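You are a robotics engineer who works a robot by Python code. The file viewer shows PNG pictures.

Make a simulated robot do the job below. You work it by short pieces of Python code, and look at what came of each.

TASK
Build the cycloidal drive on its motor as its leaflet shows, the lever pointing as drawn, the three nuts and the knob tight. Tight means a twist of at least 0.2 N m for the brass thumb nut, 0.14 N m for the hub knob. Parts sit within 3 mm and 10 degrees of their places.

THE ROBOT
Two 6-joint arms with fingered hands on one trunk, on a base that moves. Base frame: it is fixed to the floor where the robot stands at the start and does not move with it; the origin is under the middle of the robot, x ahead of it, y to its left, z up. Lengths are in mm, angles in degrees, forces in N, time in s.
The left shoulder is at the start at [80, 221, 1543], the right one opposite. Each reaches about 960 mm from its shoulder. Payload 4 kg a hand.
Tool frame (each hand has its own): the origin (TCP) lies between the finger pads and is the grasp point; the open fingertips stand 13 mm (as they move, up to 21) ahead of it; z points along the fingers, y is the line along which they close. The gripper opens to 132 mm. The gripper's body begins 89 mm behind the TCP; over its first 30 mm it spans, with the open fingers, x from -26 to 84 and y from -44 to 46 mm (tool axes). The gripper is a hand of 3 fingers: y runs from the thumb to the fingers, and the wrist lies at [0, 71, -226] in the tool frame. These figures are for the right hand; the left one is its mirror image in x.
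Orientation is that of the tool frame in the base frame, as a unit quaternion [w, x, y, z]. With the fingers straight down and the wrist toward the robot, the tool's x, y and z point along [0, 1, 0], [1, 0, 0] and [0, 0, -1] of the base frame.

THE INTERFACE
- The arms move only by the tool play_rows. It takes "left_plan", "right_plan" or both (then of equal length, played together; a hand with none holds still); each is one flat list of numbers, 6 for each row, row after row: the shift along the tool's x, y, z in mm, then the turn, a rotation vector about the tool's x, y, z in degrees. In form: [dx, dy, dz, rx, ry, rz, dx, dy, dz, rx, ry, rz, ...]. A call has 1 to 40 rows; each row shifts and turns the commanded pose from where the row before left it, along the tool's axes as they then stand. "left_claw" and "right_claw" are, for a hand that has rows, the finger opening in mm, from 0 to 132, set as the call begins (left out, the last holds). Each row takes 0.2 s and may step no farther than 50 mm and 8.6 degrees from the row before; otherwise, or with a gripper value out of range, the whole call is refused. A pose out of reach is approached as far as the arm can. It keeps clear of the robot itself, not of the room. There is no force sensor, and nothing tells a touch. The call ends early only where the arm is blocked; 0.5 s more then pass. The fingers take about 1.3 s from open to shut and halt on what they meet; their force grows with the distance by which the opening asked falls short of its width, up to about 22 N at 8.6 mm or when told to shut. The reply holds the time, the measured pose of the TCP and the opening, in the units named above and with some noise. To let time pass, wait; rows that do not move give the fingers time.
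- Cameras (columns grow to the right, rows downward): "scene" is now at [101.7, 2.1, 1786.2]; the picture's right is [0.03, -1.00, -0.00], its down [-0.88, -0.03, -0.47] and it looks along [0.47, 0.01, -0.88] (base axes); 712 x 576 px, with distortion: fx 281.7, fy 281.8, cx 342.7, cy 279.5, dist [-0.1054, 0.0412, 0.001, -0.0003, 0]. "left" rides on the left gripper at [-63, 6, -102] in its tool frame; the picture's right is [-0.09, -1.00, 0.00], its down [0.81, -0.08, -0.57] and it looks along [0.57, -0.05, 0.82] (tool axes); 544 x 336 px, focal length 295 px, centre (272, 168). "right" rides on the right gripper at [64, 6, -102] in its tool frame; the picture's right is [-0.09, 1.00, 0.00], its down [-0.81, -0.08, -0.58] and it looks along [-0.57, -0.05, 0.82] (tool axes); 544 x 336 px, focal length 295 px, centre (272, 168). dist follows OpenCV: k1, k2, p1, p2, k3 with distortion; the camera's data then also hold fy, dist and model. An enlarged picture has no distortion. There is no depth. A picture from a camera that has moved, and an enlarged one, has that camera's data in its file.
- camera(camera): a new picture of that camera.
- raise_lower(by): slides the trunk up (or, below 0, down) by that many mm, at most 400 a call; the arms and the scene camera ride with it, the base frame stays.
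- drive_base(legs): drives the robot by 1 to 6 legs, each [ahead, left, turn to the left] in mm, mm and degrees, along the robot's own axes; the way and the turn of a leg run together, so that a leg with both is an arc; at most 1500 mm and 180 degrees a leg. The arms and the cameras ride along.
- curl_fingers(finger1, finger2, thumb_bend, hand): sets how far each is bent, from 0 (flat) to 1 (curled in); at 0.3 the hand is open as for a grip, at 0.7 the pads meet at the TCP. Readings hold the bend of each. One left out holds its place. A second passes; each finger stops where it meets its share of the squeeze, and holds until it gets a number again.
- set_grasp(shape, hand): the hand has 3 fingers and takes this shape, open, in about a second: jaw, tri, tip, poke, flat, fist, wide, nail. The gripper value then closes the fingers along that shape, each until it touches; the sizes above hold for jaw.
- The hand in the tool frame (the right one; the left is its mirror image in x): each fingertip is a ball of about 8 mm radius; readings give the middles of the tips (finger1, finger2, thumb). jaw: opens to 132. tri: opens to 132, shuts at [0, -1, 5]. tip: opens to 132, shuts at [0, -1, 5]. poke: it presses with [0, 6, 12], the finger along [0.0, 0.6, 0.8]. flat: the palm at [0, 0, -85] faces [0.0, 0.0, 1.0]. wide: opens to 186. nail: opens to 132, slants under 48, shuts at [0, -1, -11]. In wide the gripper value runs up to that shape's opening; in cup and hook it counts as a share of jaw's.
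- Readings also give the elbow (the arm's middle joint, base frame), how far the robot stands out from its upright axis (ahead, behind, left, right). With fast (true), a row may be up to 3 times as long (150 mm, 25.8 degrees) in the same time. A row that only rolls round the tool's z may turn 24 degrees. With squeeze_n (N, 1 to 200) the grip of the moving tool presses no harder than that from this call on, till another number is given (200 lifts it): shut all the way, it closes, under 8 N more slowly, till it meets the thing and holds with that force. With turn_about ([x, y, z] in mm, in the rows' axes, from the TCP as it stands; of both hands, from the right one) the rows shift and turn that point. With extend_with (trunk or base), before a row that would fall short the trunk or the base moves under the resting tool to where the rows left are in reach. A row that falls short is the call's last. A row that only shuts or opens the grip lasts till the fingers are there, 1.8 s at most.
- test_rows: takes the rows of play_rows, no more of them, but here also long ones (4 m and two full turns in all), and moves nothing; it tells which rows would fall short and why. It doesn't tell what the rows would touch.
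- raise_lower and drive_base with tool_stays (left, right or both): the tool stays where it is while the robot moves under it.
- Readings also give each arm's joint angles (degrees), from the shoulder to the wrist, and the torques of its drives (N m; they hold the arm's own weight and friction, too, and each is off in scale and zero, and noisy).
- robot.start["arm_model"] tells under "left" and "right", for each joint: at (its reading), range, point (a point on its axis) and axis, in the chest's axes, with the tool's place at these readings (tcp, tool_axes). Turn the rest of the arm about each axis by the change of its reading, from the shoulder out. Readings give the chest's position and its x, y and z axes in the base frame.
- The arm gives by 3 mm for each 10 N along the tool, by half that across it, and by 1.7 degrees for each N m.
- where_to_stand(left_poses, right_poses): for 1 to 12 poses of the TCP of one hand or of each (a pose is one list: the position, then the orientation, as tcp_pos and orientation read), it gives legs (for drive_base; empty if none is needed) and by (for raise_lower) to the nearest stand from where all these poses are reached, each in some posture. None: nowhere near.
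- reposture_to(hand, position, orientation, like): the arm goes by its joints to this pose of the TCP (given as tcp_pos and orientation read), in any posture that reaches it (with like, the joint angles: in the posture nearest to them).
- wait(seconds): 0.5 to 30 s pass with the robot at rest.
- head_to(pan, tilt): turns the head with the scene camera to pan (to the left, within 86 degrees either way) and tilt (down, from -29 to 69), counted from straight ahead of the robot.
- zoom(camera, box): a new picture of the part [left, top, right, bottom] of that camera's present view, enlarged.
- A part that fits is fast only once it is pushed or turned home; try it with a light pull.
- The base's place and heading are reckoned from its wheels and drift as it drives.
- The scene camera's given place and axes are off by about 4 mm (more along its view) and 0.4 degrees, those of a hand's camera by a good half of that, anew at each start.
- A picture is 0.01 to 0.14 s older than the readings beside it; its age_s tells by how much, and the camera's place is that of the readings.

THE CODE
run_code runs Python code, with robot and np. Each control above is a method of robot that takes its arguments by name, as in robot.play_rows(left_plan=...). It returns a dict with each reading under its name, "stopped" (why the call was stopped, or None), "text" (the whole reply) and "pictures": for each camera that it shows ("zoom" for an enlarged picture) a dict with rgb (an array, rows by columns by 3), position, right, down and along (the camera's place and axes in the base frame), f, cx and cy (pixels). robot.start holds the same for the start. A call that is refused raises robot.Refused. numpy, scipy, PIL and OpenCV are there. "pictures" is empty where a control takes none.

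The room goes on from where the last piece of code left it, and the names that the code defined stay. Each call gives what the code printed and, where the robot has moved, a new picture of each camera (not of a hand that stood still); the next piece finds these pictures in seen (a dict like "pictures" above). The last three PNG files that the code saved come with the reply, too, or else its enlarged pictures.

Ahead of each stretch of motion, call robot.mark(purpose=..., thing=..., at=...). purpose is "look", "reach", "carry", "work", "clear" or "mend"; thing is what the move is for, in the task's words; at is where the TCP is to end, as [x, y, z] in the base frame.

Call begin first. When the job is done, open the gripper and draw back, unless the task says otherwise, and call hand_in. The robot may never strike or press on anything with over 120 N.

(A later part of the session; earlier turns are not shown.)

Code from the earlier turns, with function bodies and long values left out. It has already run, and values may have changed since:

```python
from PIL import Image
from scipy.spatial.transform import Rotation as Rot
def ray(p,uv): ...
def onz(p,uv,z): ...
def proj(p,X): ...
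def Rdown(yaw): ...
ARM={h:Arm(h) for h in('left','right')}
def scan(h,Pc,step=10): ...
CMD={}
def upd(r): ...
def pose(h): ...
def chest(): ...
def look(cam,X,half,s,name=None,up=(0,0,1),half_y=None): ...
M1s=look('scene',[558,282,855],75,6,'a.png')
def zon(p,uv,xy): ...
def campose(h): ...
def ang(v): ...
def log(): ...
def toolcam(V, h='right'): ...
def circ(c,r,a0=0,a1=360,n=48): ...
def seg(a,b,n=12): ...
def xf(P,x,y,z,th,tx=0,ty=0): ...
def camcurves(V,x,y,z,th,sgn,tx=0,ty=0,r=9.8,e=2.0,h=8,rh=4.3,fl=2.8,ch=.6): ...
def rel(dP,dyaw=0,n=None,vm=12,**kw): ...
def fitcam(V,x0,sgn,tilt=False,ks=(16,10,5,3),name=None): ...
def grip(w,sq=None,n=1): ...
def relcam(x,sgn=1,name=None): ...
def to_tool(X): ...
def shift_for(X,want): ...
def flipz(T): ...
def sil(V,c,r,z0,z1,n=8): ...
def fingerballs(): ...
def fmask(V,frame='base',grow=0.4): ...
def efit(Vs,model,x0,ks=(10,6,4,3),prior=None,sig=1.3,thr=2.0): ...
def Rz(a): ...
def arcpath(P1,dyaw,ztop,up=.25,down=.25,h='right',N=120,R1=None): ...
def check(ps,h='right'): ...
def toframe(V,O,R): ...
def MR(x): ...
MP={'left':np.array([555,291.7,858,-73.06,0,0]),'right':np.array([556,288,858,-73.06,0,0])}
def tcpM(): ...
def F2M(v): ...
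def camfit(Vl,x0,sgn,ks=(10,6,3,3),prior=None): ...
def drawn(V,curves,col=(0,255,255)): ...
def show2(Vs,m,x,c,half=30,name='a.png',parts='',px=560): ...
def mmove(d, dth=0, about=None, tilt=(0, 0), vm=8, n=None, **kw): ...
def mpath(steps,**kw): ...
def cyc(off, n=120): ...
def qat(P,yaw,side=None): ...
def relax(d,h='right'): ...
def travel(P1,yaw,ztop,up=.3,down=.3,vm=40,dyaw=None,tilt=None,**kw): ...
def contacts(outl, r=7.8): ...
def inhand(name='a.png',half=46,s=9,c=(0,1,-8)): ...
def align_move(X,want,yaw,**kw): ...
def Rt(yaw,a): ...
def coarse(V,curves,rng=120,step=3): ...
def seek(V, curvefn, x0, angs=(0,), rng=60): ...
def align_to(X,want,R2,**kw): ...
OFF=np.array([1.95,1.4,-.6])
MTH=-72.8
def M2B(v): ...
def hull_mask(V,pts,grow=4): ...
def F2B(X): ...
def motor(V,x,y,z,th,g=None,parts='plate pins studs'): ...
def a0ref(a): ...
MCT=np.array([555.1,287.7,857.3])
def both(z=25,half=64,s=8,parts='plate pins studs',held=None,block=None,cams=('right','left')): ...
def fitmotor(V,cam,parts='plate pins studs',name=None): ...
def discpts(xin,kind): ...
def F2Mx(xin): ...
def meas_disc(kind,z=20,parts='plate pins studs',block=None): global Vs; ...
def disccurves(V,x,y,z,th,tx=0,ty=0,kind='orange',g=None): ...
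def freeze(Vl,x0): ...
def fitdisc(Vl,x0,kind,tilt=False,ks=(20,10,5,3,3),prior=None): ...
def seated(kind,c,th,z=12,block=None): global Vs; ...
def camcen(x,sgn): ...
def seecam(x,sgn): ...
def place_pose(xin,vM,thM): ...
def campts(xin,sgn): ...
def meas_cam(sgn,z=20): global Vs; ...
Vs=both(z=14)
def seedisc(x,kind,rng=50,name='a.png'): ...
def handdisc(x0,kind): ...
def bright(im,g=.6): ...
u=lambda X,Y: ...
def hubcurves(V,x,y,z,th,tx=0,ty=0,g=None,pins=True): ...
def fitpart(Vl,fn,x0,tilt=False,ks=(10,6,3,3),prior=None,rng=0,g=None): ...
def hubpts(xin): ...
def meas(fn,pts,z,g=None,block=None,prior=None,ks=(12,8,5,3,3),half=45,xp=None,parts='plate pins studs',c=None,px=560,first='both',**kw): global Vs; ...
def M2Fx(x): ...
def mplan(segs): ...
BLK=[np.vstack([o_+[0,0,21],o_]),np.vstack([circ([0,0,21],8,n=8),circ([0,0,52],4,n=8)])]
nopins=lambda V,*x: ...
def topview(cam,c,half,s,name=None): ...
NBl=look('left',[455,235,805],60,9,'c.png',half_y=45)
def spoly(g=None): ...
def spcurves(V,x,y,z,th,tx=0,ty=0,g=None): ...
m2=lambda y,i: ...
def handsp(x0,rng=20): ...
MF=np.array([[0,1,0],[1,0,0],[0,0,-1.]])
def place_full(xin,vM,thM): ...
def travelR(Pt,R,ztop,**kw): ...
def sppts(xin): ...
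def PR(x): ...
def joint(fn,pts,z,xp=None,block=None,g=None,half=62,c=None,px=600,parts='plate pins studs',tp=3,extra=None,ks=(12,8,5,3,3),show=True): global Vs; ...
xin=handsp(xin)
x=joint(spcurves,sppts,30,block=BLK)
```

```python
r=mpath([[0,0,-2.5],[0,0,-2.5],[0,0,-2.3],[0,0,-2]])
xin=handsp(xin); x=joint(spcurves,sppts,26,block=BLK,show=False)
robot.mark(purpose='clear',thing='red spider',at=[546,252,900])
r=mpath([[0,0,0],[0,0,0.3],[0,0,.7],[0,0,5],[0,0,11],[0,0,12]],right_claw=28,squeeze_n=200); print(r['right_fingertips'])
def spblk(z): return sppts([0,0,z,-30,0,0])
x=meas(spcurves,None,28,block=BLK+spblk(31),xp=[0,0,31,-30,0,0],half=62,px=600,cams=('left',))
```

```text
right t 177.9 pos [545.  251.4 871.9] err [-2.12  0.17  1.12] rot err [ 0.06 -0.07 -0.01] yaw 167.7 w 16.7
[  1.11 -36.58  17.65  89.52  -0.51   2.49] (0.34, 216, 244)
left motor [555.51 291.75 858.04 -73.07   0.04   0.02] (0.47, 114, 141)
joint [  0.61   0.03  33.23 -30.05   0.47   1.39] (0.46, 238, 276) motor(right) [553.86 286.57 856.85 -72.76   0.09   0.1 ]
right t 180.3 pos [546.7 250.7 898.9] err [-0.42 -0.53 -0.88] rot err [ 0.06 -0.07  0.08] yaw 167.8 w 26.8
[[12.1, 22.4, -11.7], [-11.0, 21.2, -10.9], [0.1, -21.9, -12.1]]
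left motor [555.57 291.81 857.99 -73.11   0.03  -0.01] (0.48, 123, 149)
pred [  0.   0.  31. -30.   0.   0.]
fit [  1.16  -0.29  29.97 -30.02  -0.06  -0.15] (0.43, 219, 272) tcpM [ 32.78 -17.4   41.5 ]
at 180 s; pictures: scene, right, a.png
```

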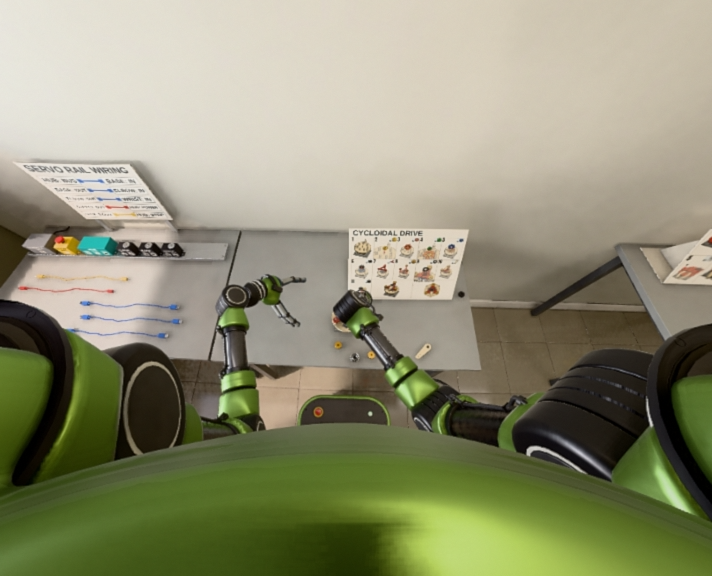

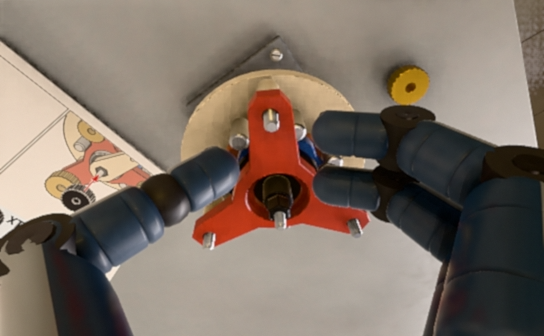

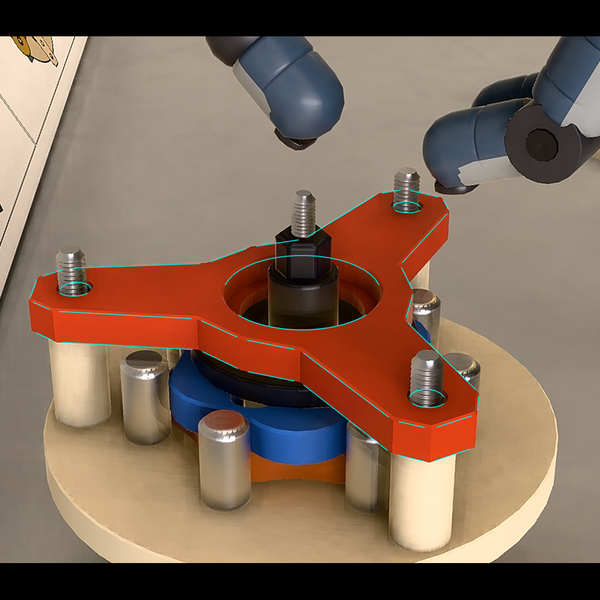

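```python
def M2T(v): return MCT+Rz(MTH)@np.array(v,float)
POST={a:M2T([47*np.cos(np.radians(a)),47*np.sin(np.radians(a)),0]) for a in(90,210,330)}
cp,cr=chest(); sh=cp+cr@ARM['right'].pt[0]
for a,p in list(POST.items())+[('hub',MCT+[0,0,8])]:
    for dzz in(0,-15):
      for dx in(0,-30,30):
        Pc=cr.T@(p+[0,0,49]-cp)-[dx,0,dzz]; o=scan('right',Pc); mid=o[len(o)//2][1]
        print(a,dzz,dx,'az %.0f r %.0f'%(ang(p-sh),np.hypot(*(Pc[:2]-ARM['right'].pt[0][:2]))),''.join('#' if x[3] else '.' for x in o),mid[[3,5]].round(1))
Ns=look('scene',[452,225,808],85,5,'a.png',half_y=45)
```

```text
90 0 0 az 45 r 482 .####################################. [  26.7 -104.5]
90 0 -30 az 45 r 509 .............#..........#............. [  30.  -106.4]
90 0 30 az 45 r 456 .####################################. [  43.  -111.7]
90 -15 0 az 45 r 482 .####################################. [  35.7 -110.2]
90 -15 -30 az 45 r 509 ...............#......#............... [  5.2 -95.3]
90 -15 30 az 45 r 456 .################....################. [  48.4 -115.5]
210 0 0 az 54 r 444 .####################################. [  48.  -113.7]
210 0 -30 az 54 r 468 .####################################. [  36.6 -109. ]
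210 0 30 az 54 r 420 .###############......###############. [  56.2 -116.6]
210 -15 0 az 54 r 444 .###############......###############. [  52.8 -117.1]
210 -15 -30 az 54 r 468 .####################################. [  43.  -113.3]
210 -15 30 az 54 r 420 .##############........##############. [  60.3 -119.8]
330 0 0 az 44 r 401 .##############........##############. [  61.8 -118.4]
330 0 -30 az 44 r 428 .################....################. [  53.7 -115.8]
330 0 30 az 44 r 374 .##############........##############. [  68.5 -120.3]
330 -15 0 az 44 r 401 .#############..........#############. [  65.6 -121.4]
330 -15 -30 az 44 r 428 .##############........##############. [  58. -119.]
330 -15 30 az 44 r 374 .#############..........#############. [  72.  -123.2]
hub 0 0 az 48 r 441 .################....################. [  51.6 -115.9]
hub 0 -30 az 48 r 467 .####################################. [  40.8 -111.7]
hub 0 30 az 48 r 416 .##############........##############. [  59.8 -118.8]
hub -15 0 az 48 r 441 .##############........##############. [  56.  -119.2]
hub -15 -30 az 48 r 467 .################....################. [  46.4 -115.5]
hub -15 30 az 48 r 416 .#############..........#############. [  63.6 -121.8]
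at 180 s; pictures: a.png
```

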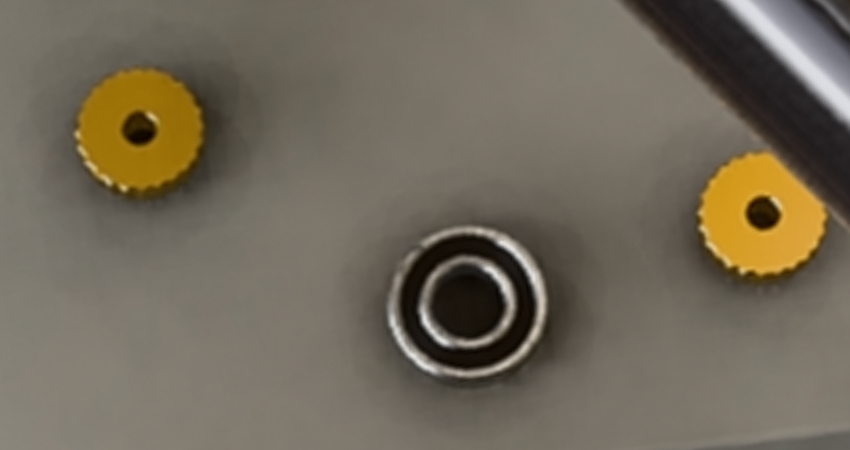

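```python
N1=onz(Ns,(140,128),814); N2=onz(Ns,(763,213),814); BE=onz(Ns,(468,301),809); print(N1,N2,BE)
mo=onz(M1s,(433,410),857.3+15.7); SOFF=np.r_[(MCT-mo)[:2],0]; print('scene offset',SOFF)
N1=N1+SOFF;N2=N2+SOFF;BE=BE+SOFF
yaw=203; Pt=N2-Rdown(yaw)@np.array([0,1.4,0])
robot.mark(purpose='reach',thing='brass thumb nut',at=[float(Pt[0]),float(Pt[1]),815])
r=travel([Pt[0],Pt[1],862],yaw,912,up=.2,down=.5,vm=30)
r=upd(robot.set_grasp(shape='jaw',hand='right'))
r=rel([0,0,-22],n=7,right_claw=36); print(r['right_fingertips'])
V=fmask(look('right',N2-[0,0,5],22,16,'a.png')); NV=V
```

```text
[460.08 284.29 814.  ] [464.94 159.01 814.  ] [437.97 213.77 809.  ]
scene offset [-2.4   2.94  0.  ]
rows 9 dyaw 35
right t 182.5 pos [461.9 161.3 863.2] err [-1.93 -1.2   1.2 ] rot err [-0.16 -0.03  0.  ] yaw -157.0 w 26.8
[[12.1, 22.4, -11.7], [-11.0, 21.2, -10.9], [0.1, -21.9, -12.1]]
right t 186.8 pos [462.5 164.  839.9] err [-1.33  1.5  -0.1 ] rot err [-0.16 -0.03  0.  ] yaw -157.0 w 34.6
[[12.3, 26.1, 5.9], [-11.8, 26.2, 5.4], [-0.4, -26.2, 3.9]]
at 187 s; pictures: scene, right, a.png
```

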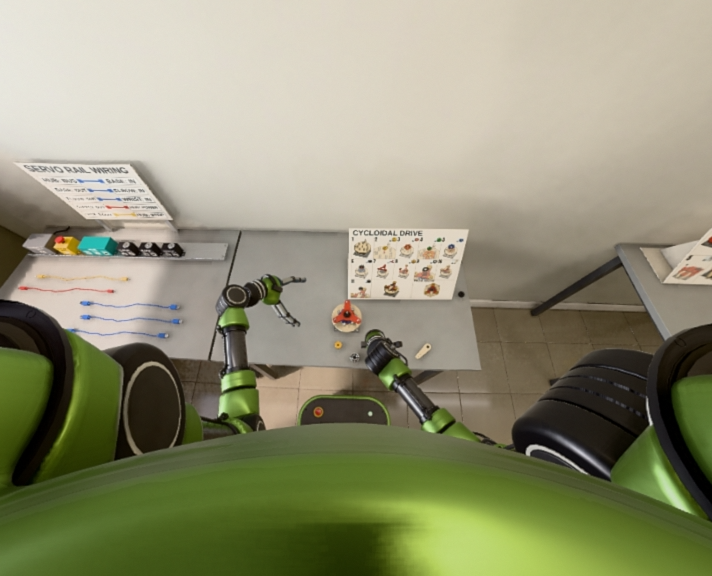

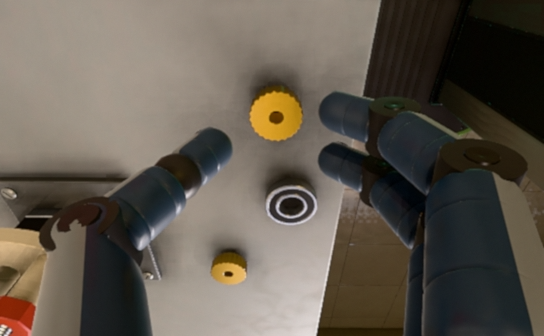

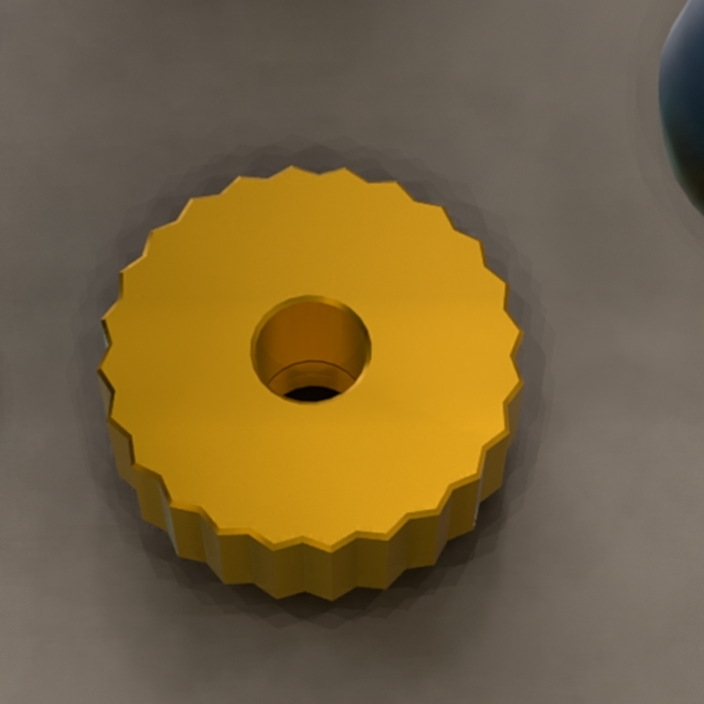

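```python
NG=dict(r1=13.0,r0=12.2,h=8.5,rh=3.35)
def nutcurves(V,x,y,z,th,tx=0,ty=0,g=None,nt=24):
    g=g or NG; a=V.get('a0',ang(V['position']-np.array([x,y,z]))-th); C=[]; st=360/nt/2
    for k in range(2*nt):
        p=[(g['r1'] if j%2==0 else g['r0'])*np.array([np.cos(np.radians(j*st)),np.sin(np.radians(j*st)),0]) for j in(k,k+1)]
        s=seg(p[0]*.65+p[1]*.35,p[0]*.35+p[1]*.65,2); C.append(s-[0,0,.25])
        if abs(((k+.5)*st-a+180)%360-180)<55: C.append(s-[0,0,g['h']-.25])
    C.append(circ([0,0,-.3],g['rh'],a+100,a+260,14)); C.append(circ([0,0,0],g['rh']+.3,a-70,a+70,14))
    R=Rot.from_rotvec([tx,ty,0],degrees=True).as_matrix()@Rz(th); return [k@R.T+np.array([x,y,z]) for k in C]
def nutseek(V,x0,fn=None,rng=24,per=15):
    fn=fn or nutcurves; best=None
    for a in np.arange(0,per,per/6):
        x=np.array(x0,float); x[3]+=a; Vf=freeze([V],x)[0]; s,du,dv=coarse(V,fn(Vf,*x),rng,2)
        if best is None or s>best[0]: x[:3]=onz(V,proj(V,x[:3])[0]+[du,dv],x[2]); best=(s,x)
    return best[1]
NL=look('left',N2+[0.4,4,-4],22,10)
for zt in(812,814):
    x0=nutseek(NV,np.r_[onz(NV,(311,349),zt),0],rng=8); Vf=freeze([NV],x0)[0]
    m=lambda y,i:nutcurves(Vf,y[0],y[1],zt,y[2],g=dict(zip(NG,y[3:]))); y,q=efit([Vf],m,np.r_[x0[:2],x0[3],list(NG.values())],ks=(8,5,3,3)); print(zt,y,q)
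o,d=ray(NBl,(453,17)); 
for n,p,rr in(('top',(453,17),0),('knurl top front',(450,69),12.6),('knurl bottom',(450,130),12.6),('collar bottom',(452,137),7)):
    vd=(N2-NBl['position'])[:2]; vd/=np.linalg.norm(vd); print(n,zon(NBl,p,(N2+[.4,4,0])[:2]-vd*rr))
Image.fromarray(bright(NL['rgb'])).save('a.png')
```

```text
812 [460.42 160.17   7.82  12.89  12.18  10.33   3.32] (0.32, 132, 154)
814 [460.67 159.13   7.81  12.84  12.15   9.37   3.24] (0.43, 118, 154)
top [461.97 165.98 815.2 ]
knurl top front [462.8  178.56 815.12]
knurl bottom [462.94 178.56 806.39]
collar bottom [462.55 172.96 801.92]
at 187 s; pictures: a.png
```

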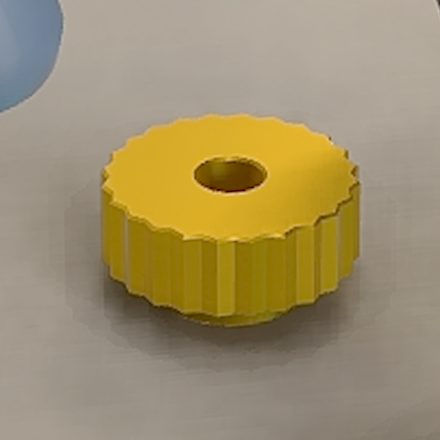

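```python
NG.update(r1=12.8,r0=12.1,h=9.2,rh=3.25)
def seenut(c,fn=nutcurves,per=15,rng=30,half=22):
    V=fmask(look('right',np.array(c)-[0,0,4],half,14)); x0=nutseek(V,np.r_[c,0],fn,rng,per); x,q,m=fitpart([V],fn,x0,ks=(8,5,3,3),prior=[9,9,.6,9]); print(x,q,to_tool(x[:3])); drawn(V,m(x,0)).resize((400,400)).save('a.png'); return x
def handnut(x0,fn=nutcurves,per=15,rng=24,tilt=True,half=24,g=None):
    F=inhand(half=half,s=14,c=(x0[1],x0[0],-x0[2]+4)); 
    if g: F['rgb']=bright(F['rgb'],g)
    x0=nutseek(F,x0[:4],fn,rng,per); x,q,m=fitpart([F],fn,x0,tilt=tilt,ks=(8,5,3,3),prior=[9,9,1,9]+([3,3] if tilt else [])); print('in hand',x,q); drawn(F,m(x,0)).resize((400,400)).save('a.png'); return np.r_[x,0,0][:6]
x=seenut(onz(NV,(311,349),814.4))
r=rel(shift_for(onz(NV,(311,349),814.4),[1.8,2.95,0.8]),vm=9)
x=handnut([2.95,1.8,-.8,0],tilt=False)
r=grip(0,8); r=upd(robot.wait(seconds=0.5)); print(r['right_fingertips'],r['right_width'])
robot.mark(purpose='carry',thing='brass thumb nut',at=[600,302,910])
r=mpath([[0,0,2],[0,0,7]]); print(r['right_fingertips'])
xin=handnut(x)
```

```text
[460.77 158.84 814.62   7.8 ] (0.46, 119, 154) [ 3.03  2.51 25.89]
right t 188.4 pos [463.5 162.5 814.8] err [-1.33  0.9   0.11] rot err [-0.19  0.13  0.  ] yaw -157.0 w 34.6
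in hand [ 3.14  1.1  -0.71  0.08] (0.47, 111, 154)
right t 189.9 pos [463.5 162.5 814.7] err [-1.33  0.9   0.01] rot err [-0.19  0.13  0.  ] yaw -157.0 w 18.0
[[12.0, 14.9, 4.3], [-12.0, 17.4, 4.0], [0.4, -18.3, 3.7]] [0.66, 0.65, 0.64]
[[12.0, 14.9, 4.3], [-12.0, 17.4, 4.0], [0.4, -18.3, 3.7]] 18.0
right t 191.3 pos [462.2 161.4 824.9] err [-2.63 -0.2   1.21] rot err [-0.16 -0.03  0.  ] yaw -157.0 w 18.0
[[12.0, 14.9, 4.3], [-12.0, 17.4, 4.0], [0.4, -18.3, 3.7]]
in hand [ 3.07  1.07 -0.45  1.2   0.14  1.54] (0.43, 84, 103)
at 191 s; pictures: scene, right, a.png
```

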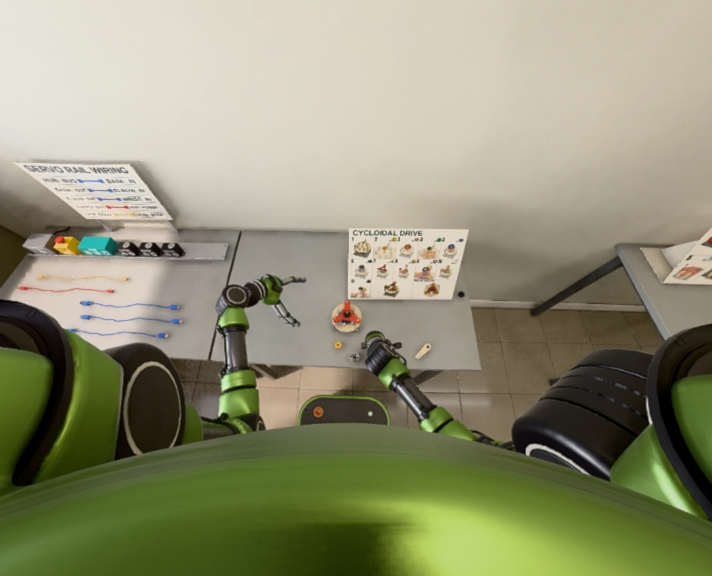

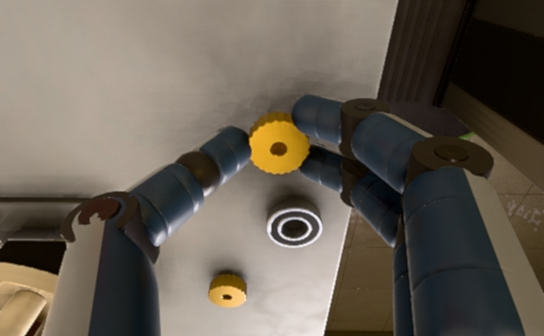

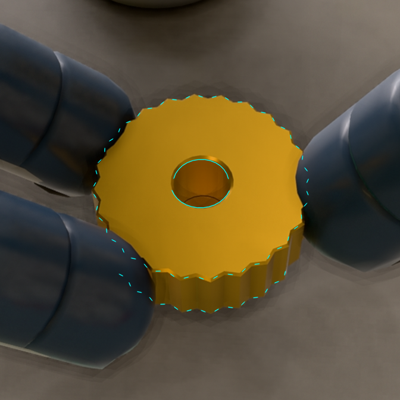

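```python
OFF=np.array([1.6,1.5,-.6]); MCT=np.array([555.15,287.55,857.3])
def PM(a): return np.array([47*np.cos(np.radians(a)),47*np.sin(np.radians(a)),0])
def nut_pose(xin,vM,yaw): return M2T(vM)+Rdown(yaw)@OFF-Rz(yaw)@np.array(xin[:3])
yaw=208; Pt=nut_pose(xin,PM(90)+[0,0,58.5],yaw); print(Pt,qat(Pt,yaw))
r=travel(Pt,yaw,935,up=.45,down=.2,vm=32)
def nutpts(xin): o=circ([0,0,0],13,n=16); return [xf(np.vstack([o,o-[0,0,9],circ([0,0,-14],7,n=8)]),*xin)]
SPZ=30.2
def spx(W): return spcurves(dict(W,a0=ang(W['position'])+30,steep=bool(W['position'][2]-30>np.hypot(*W['position'][:2]))),*SPX)
SPX=[0.2,-0.1,SPZ,-30,0,0]
Vs=both(z=35,held=nutpts(xin),block=BLK+spblk(SPZ),cams=('left',)); VL=Vs['left']
V=fmask(look('right',MCT+Rz(MTH)@[0,15,30],64,8)); V['mask']|=hull_mask(V,F2B(nutpts(xin)[0]),4)
ap=MCT+campose('right')[1]@OFF
x,q,m=fitpart([V],spcurves,np.r_[ap+[0,0,SPZ],MTH-30,0,0],True,rng=24,prior=[9,9,9,3,.3,.3]); print(x,q); drawn(V,m(x,0)).resize((700,700)).save('a.png')
Image.fromarray(VL['rgb']).save('b.png')
```

```text
[601.68 301.72 916.85] (163, array([ -30.,    6.,   77.,  -17.,  -47., -153.]), np.float64(0.0))
rows 12 dyaw 5
right t 194.0 pos [599.8 301.5 917.9] err [-1.88 -0.22  1.05] rot err [-0.29  0.18 -0.16] yaw -152.2 w 18.0
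[[12.0, 14.9, 4.3], [-12.0, 17.4, 4.0], [0.4, -18.3, 3.7]]
left motor [555.54 291.69 858.08 -73.1    0.02  -0.02] (0.51, 109, 137)
[ 554.3   284.5   887.27 -103.02    0.28   -0.04] (0.24, 114, 126)
at 194 s; pictures: scene, right, a.png, b.png
```

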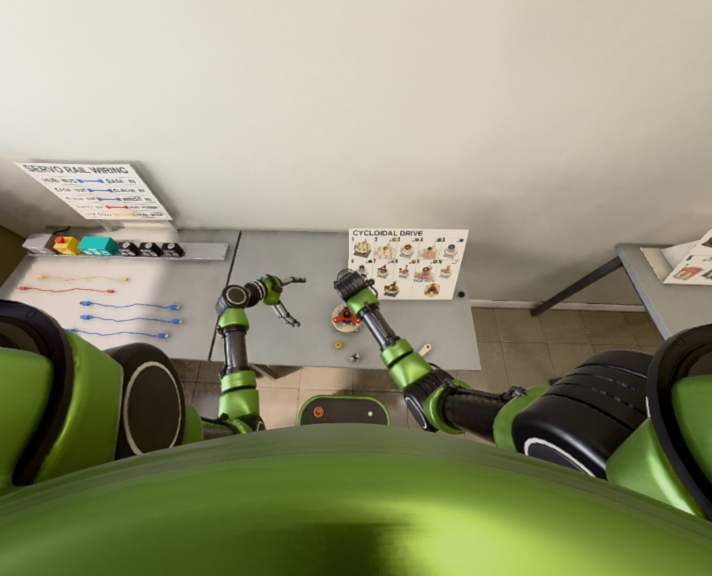

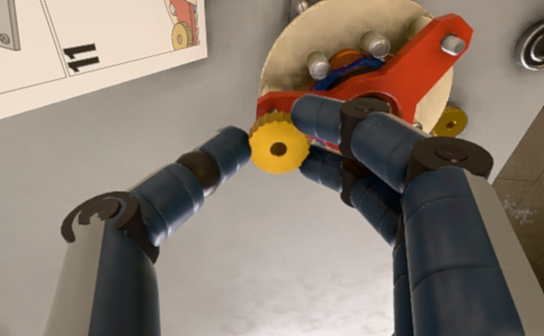

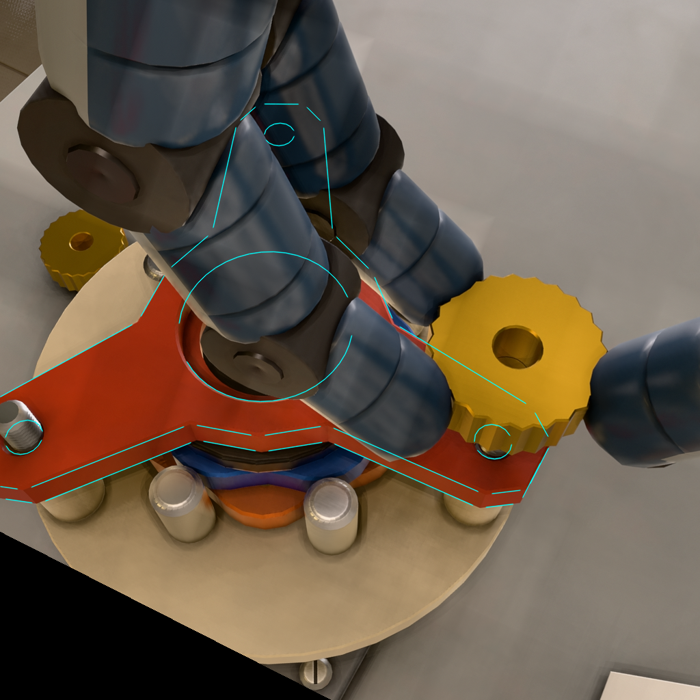

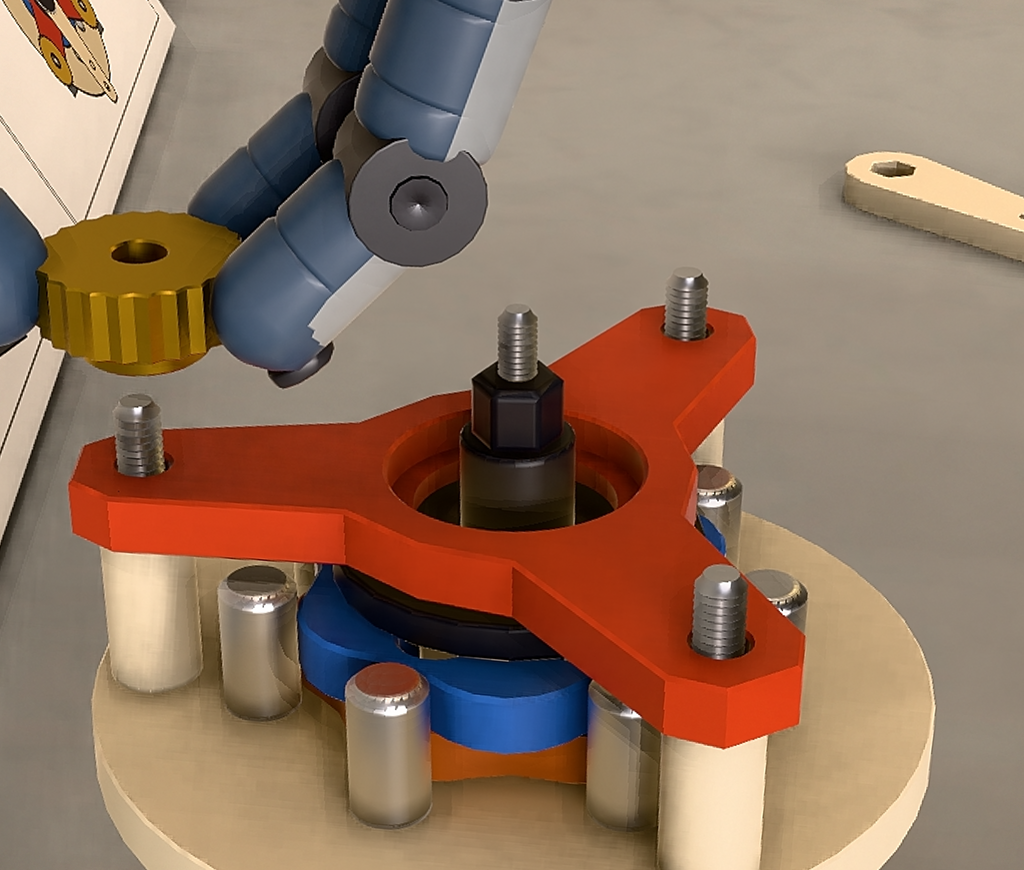

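```python
import inspect
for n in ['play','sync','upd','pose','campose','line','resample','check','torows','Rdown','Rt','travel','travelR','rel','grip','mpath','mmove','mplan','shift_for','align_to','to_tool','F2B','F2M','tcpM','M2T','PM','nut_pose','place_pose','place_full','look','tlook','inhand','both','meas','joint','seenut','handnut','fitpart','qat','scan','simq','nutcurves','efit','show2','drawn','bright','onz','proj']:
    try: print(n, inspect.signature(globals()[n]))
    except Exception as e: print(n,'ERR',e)
print(CMD)
print(x, xin, POST, MP, MCT, MTH)
```

```text
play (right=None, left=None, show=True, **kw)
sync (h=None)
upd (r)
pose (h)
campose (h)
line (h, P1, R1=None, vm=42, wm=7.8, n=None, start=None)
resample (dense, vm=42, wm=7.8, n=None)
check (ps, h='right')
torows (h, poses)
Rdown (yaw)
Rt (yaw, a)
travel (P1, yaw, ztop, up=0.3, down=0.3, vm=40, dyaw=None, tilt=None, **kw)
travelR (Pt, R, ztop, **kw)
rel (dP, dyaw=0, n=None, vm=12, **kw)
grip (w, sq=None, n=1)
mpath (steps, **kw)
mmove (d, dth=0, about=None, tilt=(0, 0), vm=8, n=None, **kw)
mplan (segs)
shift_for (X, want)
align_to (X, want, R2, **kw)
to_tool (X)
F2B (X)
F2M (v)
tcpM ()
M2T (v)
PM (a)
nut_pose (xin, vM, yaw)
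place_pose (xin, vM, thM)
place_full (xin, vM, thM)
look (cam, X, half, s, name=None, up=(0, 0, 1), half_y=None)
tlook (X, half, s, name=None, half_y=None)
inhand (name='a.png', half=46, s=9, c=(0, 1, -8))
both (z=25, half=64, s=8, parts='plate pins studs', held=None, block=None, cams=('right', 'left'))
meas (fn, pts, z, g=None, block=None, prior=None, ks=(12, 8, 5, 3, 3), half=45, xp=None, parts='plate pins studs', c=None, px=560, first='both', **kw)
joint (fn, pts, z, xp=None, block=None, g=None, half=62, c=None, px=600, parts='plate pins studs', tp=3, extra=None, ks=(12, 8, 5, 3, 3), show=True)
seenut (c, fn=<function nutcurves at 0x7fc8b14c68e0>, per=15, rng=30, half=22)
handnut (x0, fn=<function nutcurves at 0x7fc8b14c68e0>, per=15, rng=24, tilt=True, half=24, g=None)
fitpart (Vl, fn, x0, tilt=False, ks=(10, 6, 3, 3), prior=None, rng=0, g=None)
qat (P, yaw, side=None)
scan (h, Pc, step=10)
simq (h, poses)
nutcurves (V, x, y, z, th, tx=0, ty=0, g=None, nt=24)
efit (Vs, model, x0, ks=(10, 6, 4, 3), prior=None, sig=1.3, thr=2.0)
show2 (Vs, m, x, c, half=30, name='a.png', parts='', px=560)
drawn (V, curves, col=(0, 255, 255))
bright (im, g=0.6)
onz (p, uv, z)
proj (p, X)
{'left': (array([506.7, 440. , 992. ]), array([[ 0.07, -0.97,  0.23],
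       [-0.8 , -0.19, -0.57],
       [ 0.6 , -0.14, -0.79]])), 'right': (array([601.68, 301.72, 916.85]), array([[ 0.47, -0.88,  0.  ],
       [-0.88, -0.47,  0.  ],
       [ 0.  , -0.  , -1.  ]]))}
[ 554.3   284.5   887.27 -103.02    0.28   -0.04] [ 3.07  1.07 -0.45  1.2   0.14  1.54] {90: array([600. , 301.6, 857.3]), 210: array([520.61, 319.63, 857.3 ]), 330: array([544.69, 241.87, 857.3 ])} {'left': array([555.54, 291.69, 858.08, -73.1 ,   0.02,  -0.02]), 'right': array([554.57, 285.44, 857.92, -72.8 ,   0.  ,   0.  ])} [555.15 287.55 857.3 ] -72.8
at 194 s; pictures: none, as the robot has not moved
```

```python
nb=F2B(xin[:3]); print('nut top (right-cam frame)',nb)
for k in range(3):
    a=np.radians(-103.02+120*k); print(k, np.array([554.3,284.5])+47*np.array([np.cos(a),np.sin(a)]))
for a0 in (17.2,137.2,257.2):
    a=np.radians(a0); print(a0, np.array([554.3,284.5])+47*np.array([np.cos(a),np.sin(a)]))
print(pose('right'))
Vr=look('right',nb+[0,0,-12],32,14,'a.png')
Vl=look('left',np.array([600.4,305.5,903]),28,16,'b.png')
```

```text
nut top (right-cam frame) [[597.27 298.46 917.45]]
0 [543.71 238.71]
1 [599.25 298.23]
2 [519.94 316.57]
17.2 [599.2 298.4]
137.2 [519.81 316.43]
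257.2 [543.89 238.67]
(array([599.8, 301.5, 917.9]), array([[ 0.47, -0.88, -0.  ],
       [-0.88, -0.47, -0.01],
       [ 0.  ,  0.01, -1.  ]]))
Traceback (most recent call last):
  File "code109", line 8, in <module>
    Vr=look('right',nb+[0,0,-12],32,14,'a.png')
  File "code17", line 24, in look
    uv=proj(p,[X+a*half*r_+b*hy*d_ for a in(-1,1) for b in(-1,1)]); H,W=p['rgb'].shape[:2]
  File "code5", line 20, in proj
    x=c[:,0]/c[:,2]; y=c[:,1]/c[:,2]
             ~^^^^^
IndexError: index 2 is out of bounds for axis 1 with size 1
at 194 s; pictures: none, as the robot has not moved
```

```python
nb=F2B(xin[:3])[0]
Vr=look('right',nb+[0,0,-12],32,14,'a.png')
Vl=look('left',np.array([600.4,305.5,903]),28,16,'b.png')
print(type(Vr), Vr.keys() if isinstance(Vr,dict) else None)
```

```text
<class 'dict'> dict_keys(['rgb', 'position', 'right', 'down', 'along', 'f', 'cx', 'cy'])
at 194 s; pictures: a.png, b.png
```

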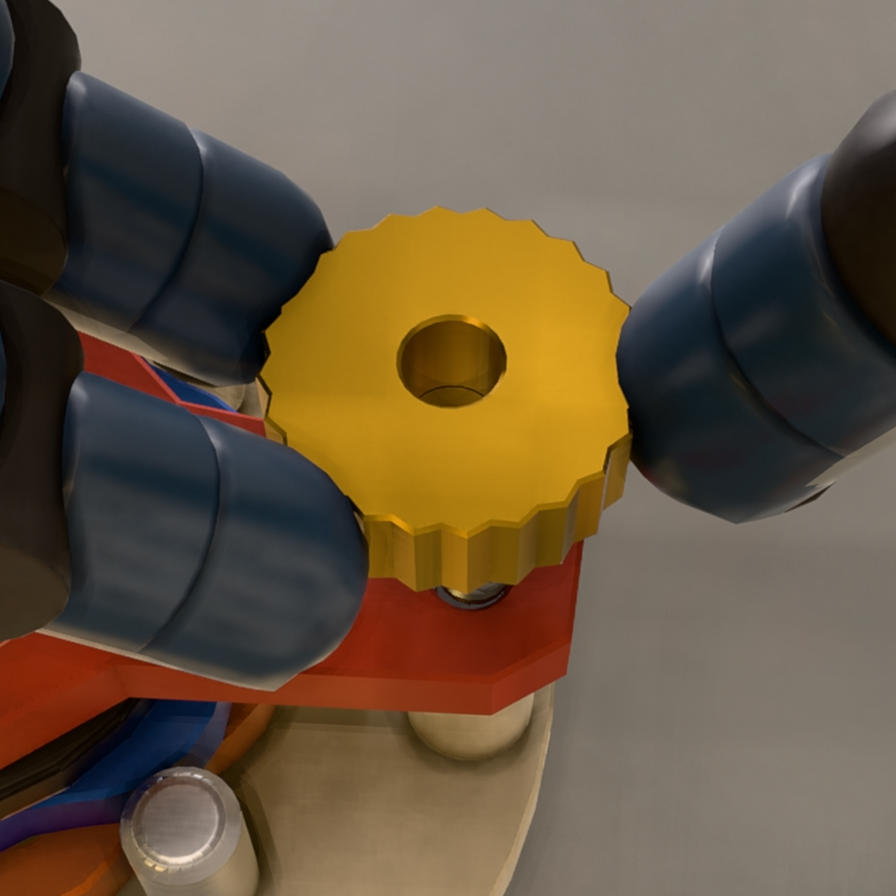

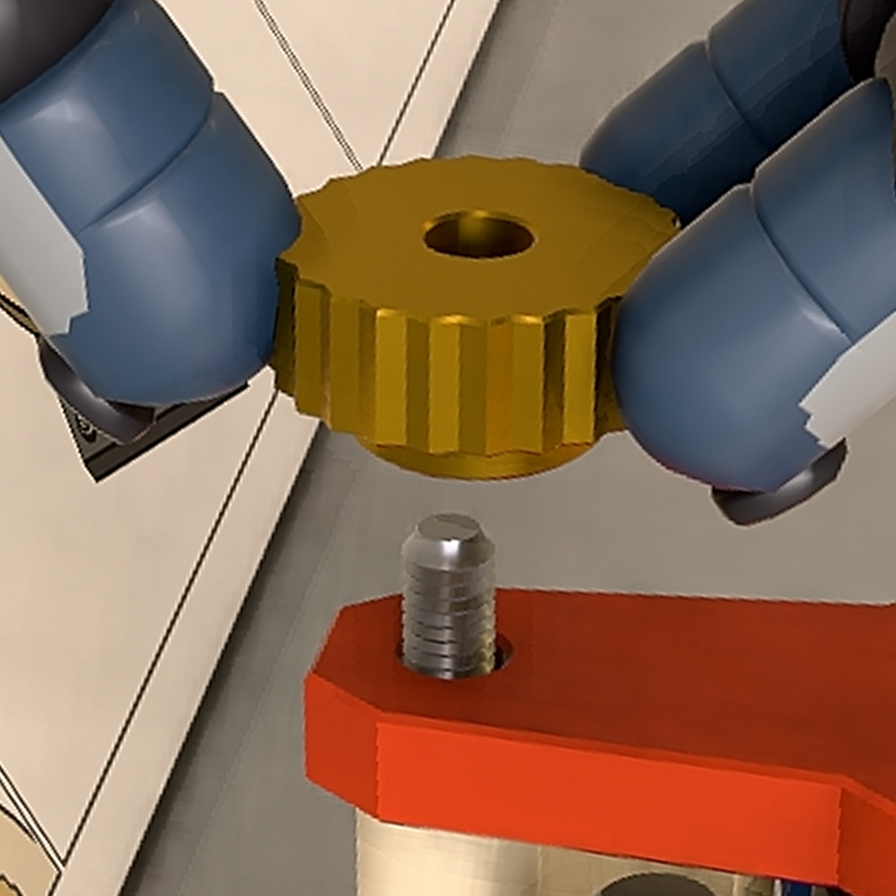

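```python
robot.mark(purpose='carry',thing='brass thumb nut',at=[602,301.5,909])
r=rel([1.9,-0.2,-5.0],n=2)
print(pose('right')[0], CMD['right'][0])
nb=F2B(xin[:3])[0]; print(nb)
Vr=look('right',nb+[0,0,-12],32,14,'a.png')
Vl=look('left',np.array([600.4,305.5,903]),28,16,'b.png')
```

```text
right t 194.7 pos [601.7 303.  911.9] err [-1.88  1.48  0.05] rot err [-0.29  0.18 -0.26] yaw -152.3 w 18.0
[601.7 303.  911.9] [603.58 301.52 911.85]
[600.33 298.75 911.51]
at 195 s; pictures: scene, right, a.png, b.png
```

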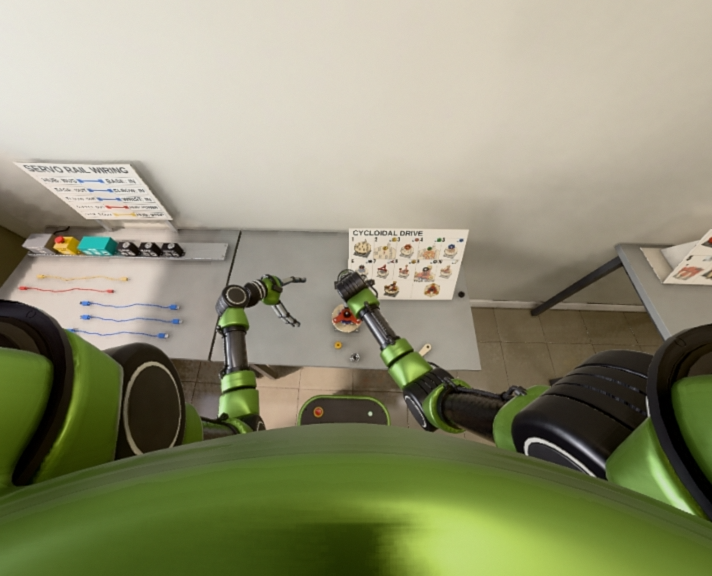

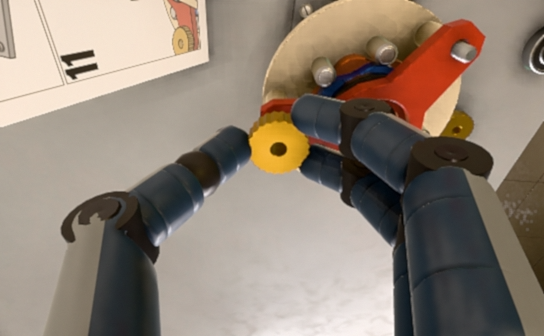

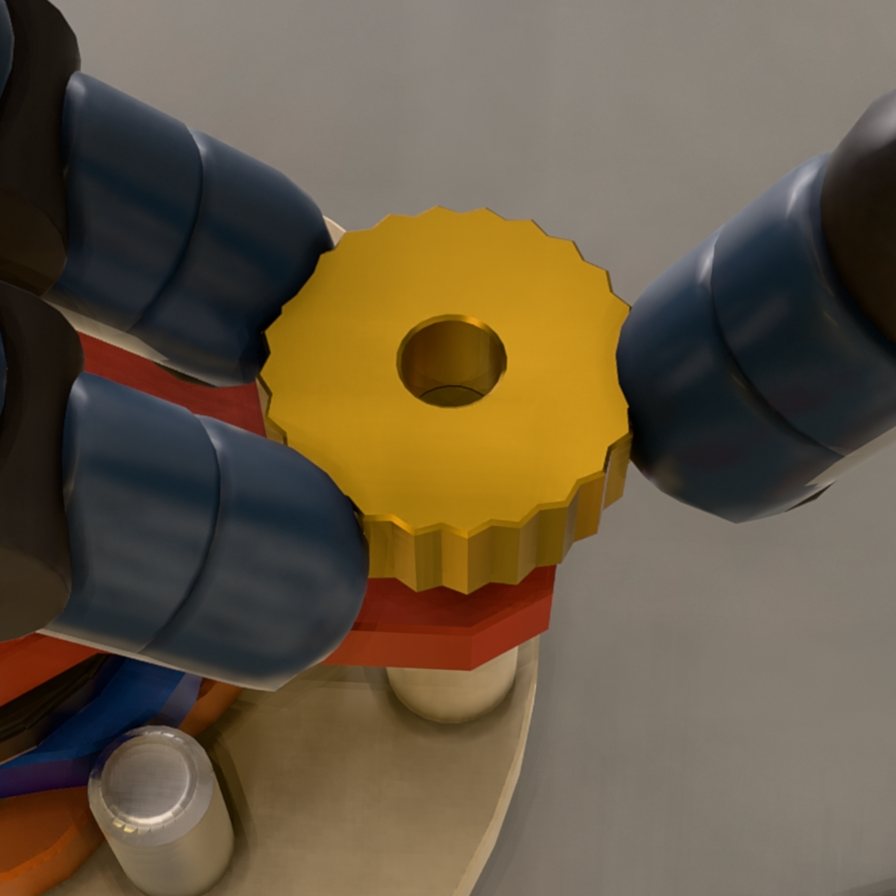

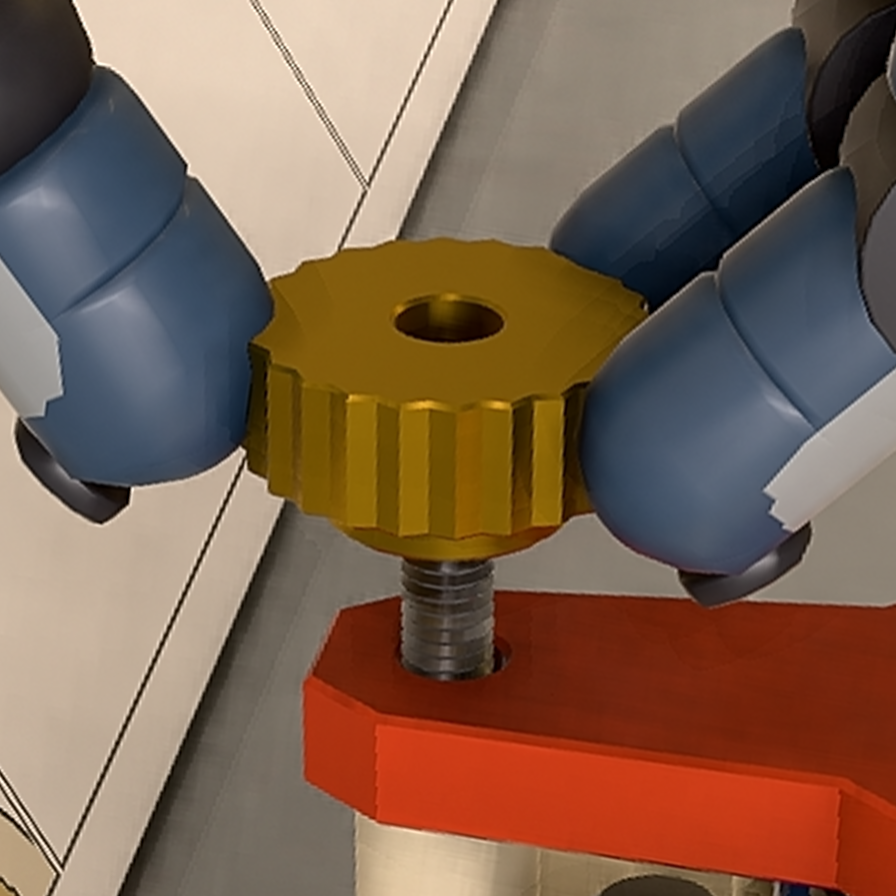

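```python
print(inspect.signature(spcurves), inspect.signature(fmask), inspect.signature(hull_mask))
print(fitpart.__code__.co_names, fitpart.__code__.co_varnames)
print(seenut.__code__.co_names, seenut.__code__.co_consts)
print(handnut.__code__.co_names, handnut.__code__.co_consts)
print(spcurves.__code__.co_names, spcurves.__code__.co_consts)
V=look('right',np.array([570,280,887.]),60,8,'a.png')
im=drawn(V,spcurves(V,*x))
print(type(im))
```

```text
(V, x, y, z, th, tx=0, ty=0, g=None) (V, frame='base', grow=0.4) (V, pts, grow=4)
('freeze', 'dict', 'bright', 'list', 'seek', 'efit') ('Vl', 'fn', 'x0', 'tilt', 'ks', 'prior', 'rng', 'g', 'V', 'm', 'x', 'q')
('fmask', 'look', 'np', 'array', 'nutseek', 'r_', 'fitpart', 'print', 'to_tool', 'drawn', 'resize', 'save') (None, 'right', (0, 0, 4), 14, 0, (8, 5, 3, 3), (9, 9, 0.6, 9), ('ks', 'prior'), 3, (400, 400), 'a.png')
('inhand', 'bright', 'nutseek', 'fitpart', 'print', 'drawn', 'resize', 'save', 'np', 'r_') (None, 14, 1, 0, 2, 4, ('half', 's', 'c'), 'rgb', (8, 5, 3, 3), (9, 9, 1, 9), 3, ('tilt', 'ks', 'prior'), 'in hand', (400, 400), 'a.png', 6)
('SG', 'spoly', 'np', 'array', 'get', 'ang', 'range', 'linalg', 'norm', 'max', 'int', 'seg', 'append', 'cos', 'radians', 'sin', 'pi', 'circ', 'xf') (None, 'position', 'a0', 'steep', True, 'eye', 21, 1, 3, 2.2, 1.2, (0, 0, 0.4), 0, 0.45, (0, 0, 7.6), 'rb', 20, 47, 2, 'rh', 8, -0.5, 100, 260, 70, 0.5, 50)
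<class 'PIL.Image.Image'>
at 195 s; pictures: a.png
```

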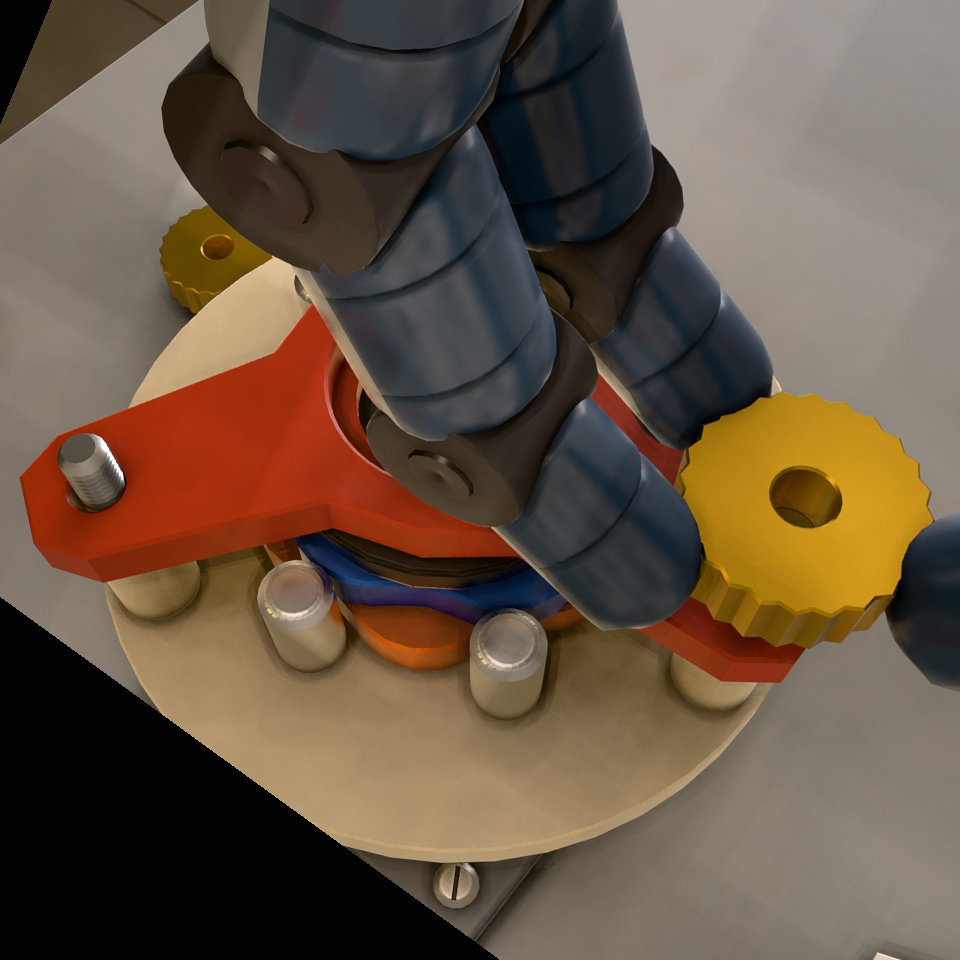

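```python
def nutmask(V,nb,r=13.5,h=14):
    pts=np.array([[nb[0]+r*np.cos(a),nb[1]+r*np.sin(a),nb[2]-z] for a in np.linspace(0,2*np.pi,24) for z in (0,9)])
    return hull_mask(V,pts)
def stud_vs_nut(post,x0,xin,half=70,save='a.png'):
    nb=F2B(xin[:3])[0]
    V=look('right',np.array([x0[0],x0[1],x0[2]])*0.6+0.4*nb,half,8)
    fmask(V); V['mask']=V['mask']|nutmask(V,nb)
    xs=fitpart([V],spcurves,np.array(x0,float),tilt=True,ks=(14,8,5,3,3),prior=(9,9,9,9,0.3,0.3))
    im=drawn(V,spcurves(V,*xs)); im.save(save)
    return xs,nb
res=stud_vs_nut(90,x,xin); print(res)
```

```text
Traceback (most recent call last):
  File "code114", line 12, in <module>
    res=stud_vs_nut(90,x,xin); print(res)
  File "code114", line 10, in stud_vs_nut
    im=drawn(V,spcurves(V,*xs)); im.save(save)
               ~~~~~~~~^^^^^^^
TypeError: spcurves() missing 1 required positional argument: 'th'
at 195 s; pictures: 3269_zoom.png, 3270_zoom.png, 3271_zoom.png
```

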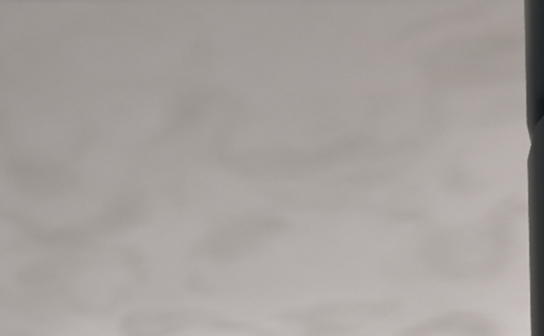

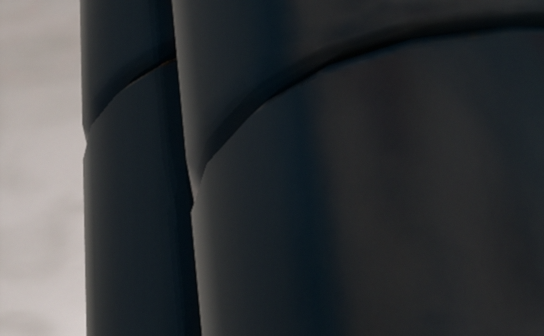

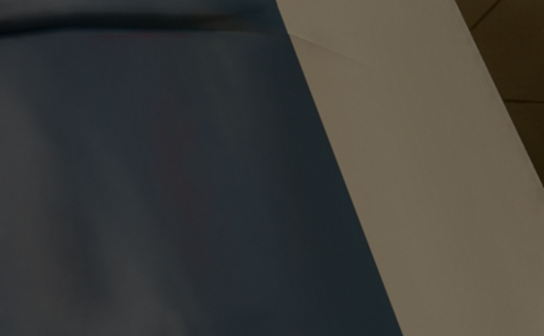

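```python
def stud_vs_nut(x0,xin,half=70,save='a.png'):
    nb=F2B(xin[:3])[0]
    V=look('right',np.array([x0[0],x0[1],x0[2]])*0.6+0.4*nb,half,8)
    fmask(V); V['mask']=V['mask']|nutmask(V,nb)
    out=fitpart([V],spcurves,np.array(x0,float),tilt=True,ks=(14,8,5,3,3),prior=(9,9,9,9,0.3,0.3))
    xs=out[0]; print(out[1])
    im=drawn(V,spcurves(V,*xs)); im.resize((800,800)).save(save)
    st=[xs[:2]+47*np.array([np.cos(np.radians(xs[3]+120*k)),np.sin(np.radians(xs[3]+120*k))]) for k in range(3)]
    s=min(st,key=lambda p:np.linalg.norm(p-nb[:2]))
    print('spider',xs,'stud-nut',s-nb[:2],'nut top over spider',nb[2]-xs[2])
    return xs,nb,s
res=stud_vs_nut(x,xin)
```

```text
(0.27, 102, 111)
spider [ 555.15  285.42  887.42 -103.07    0.14   -0.05] stud-nut [-0.22  0.36] nut top over spider 24.086590020185213
at 195 s; pictures: a.png
```

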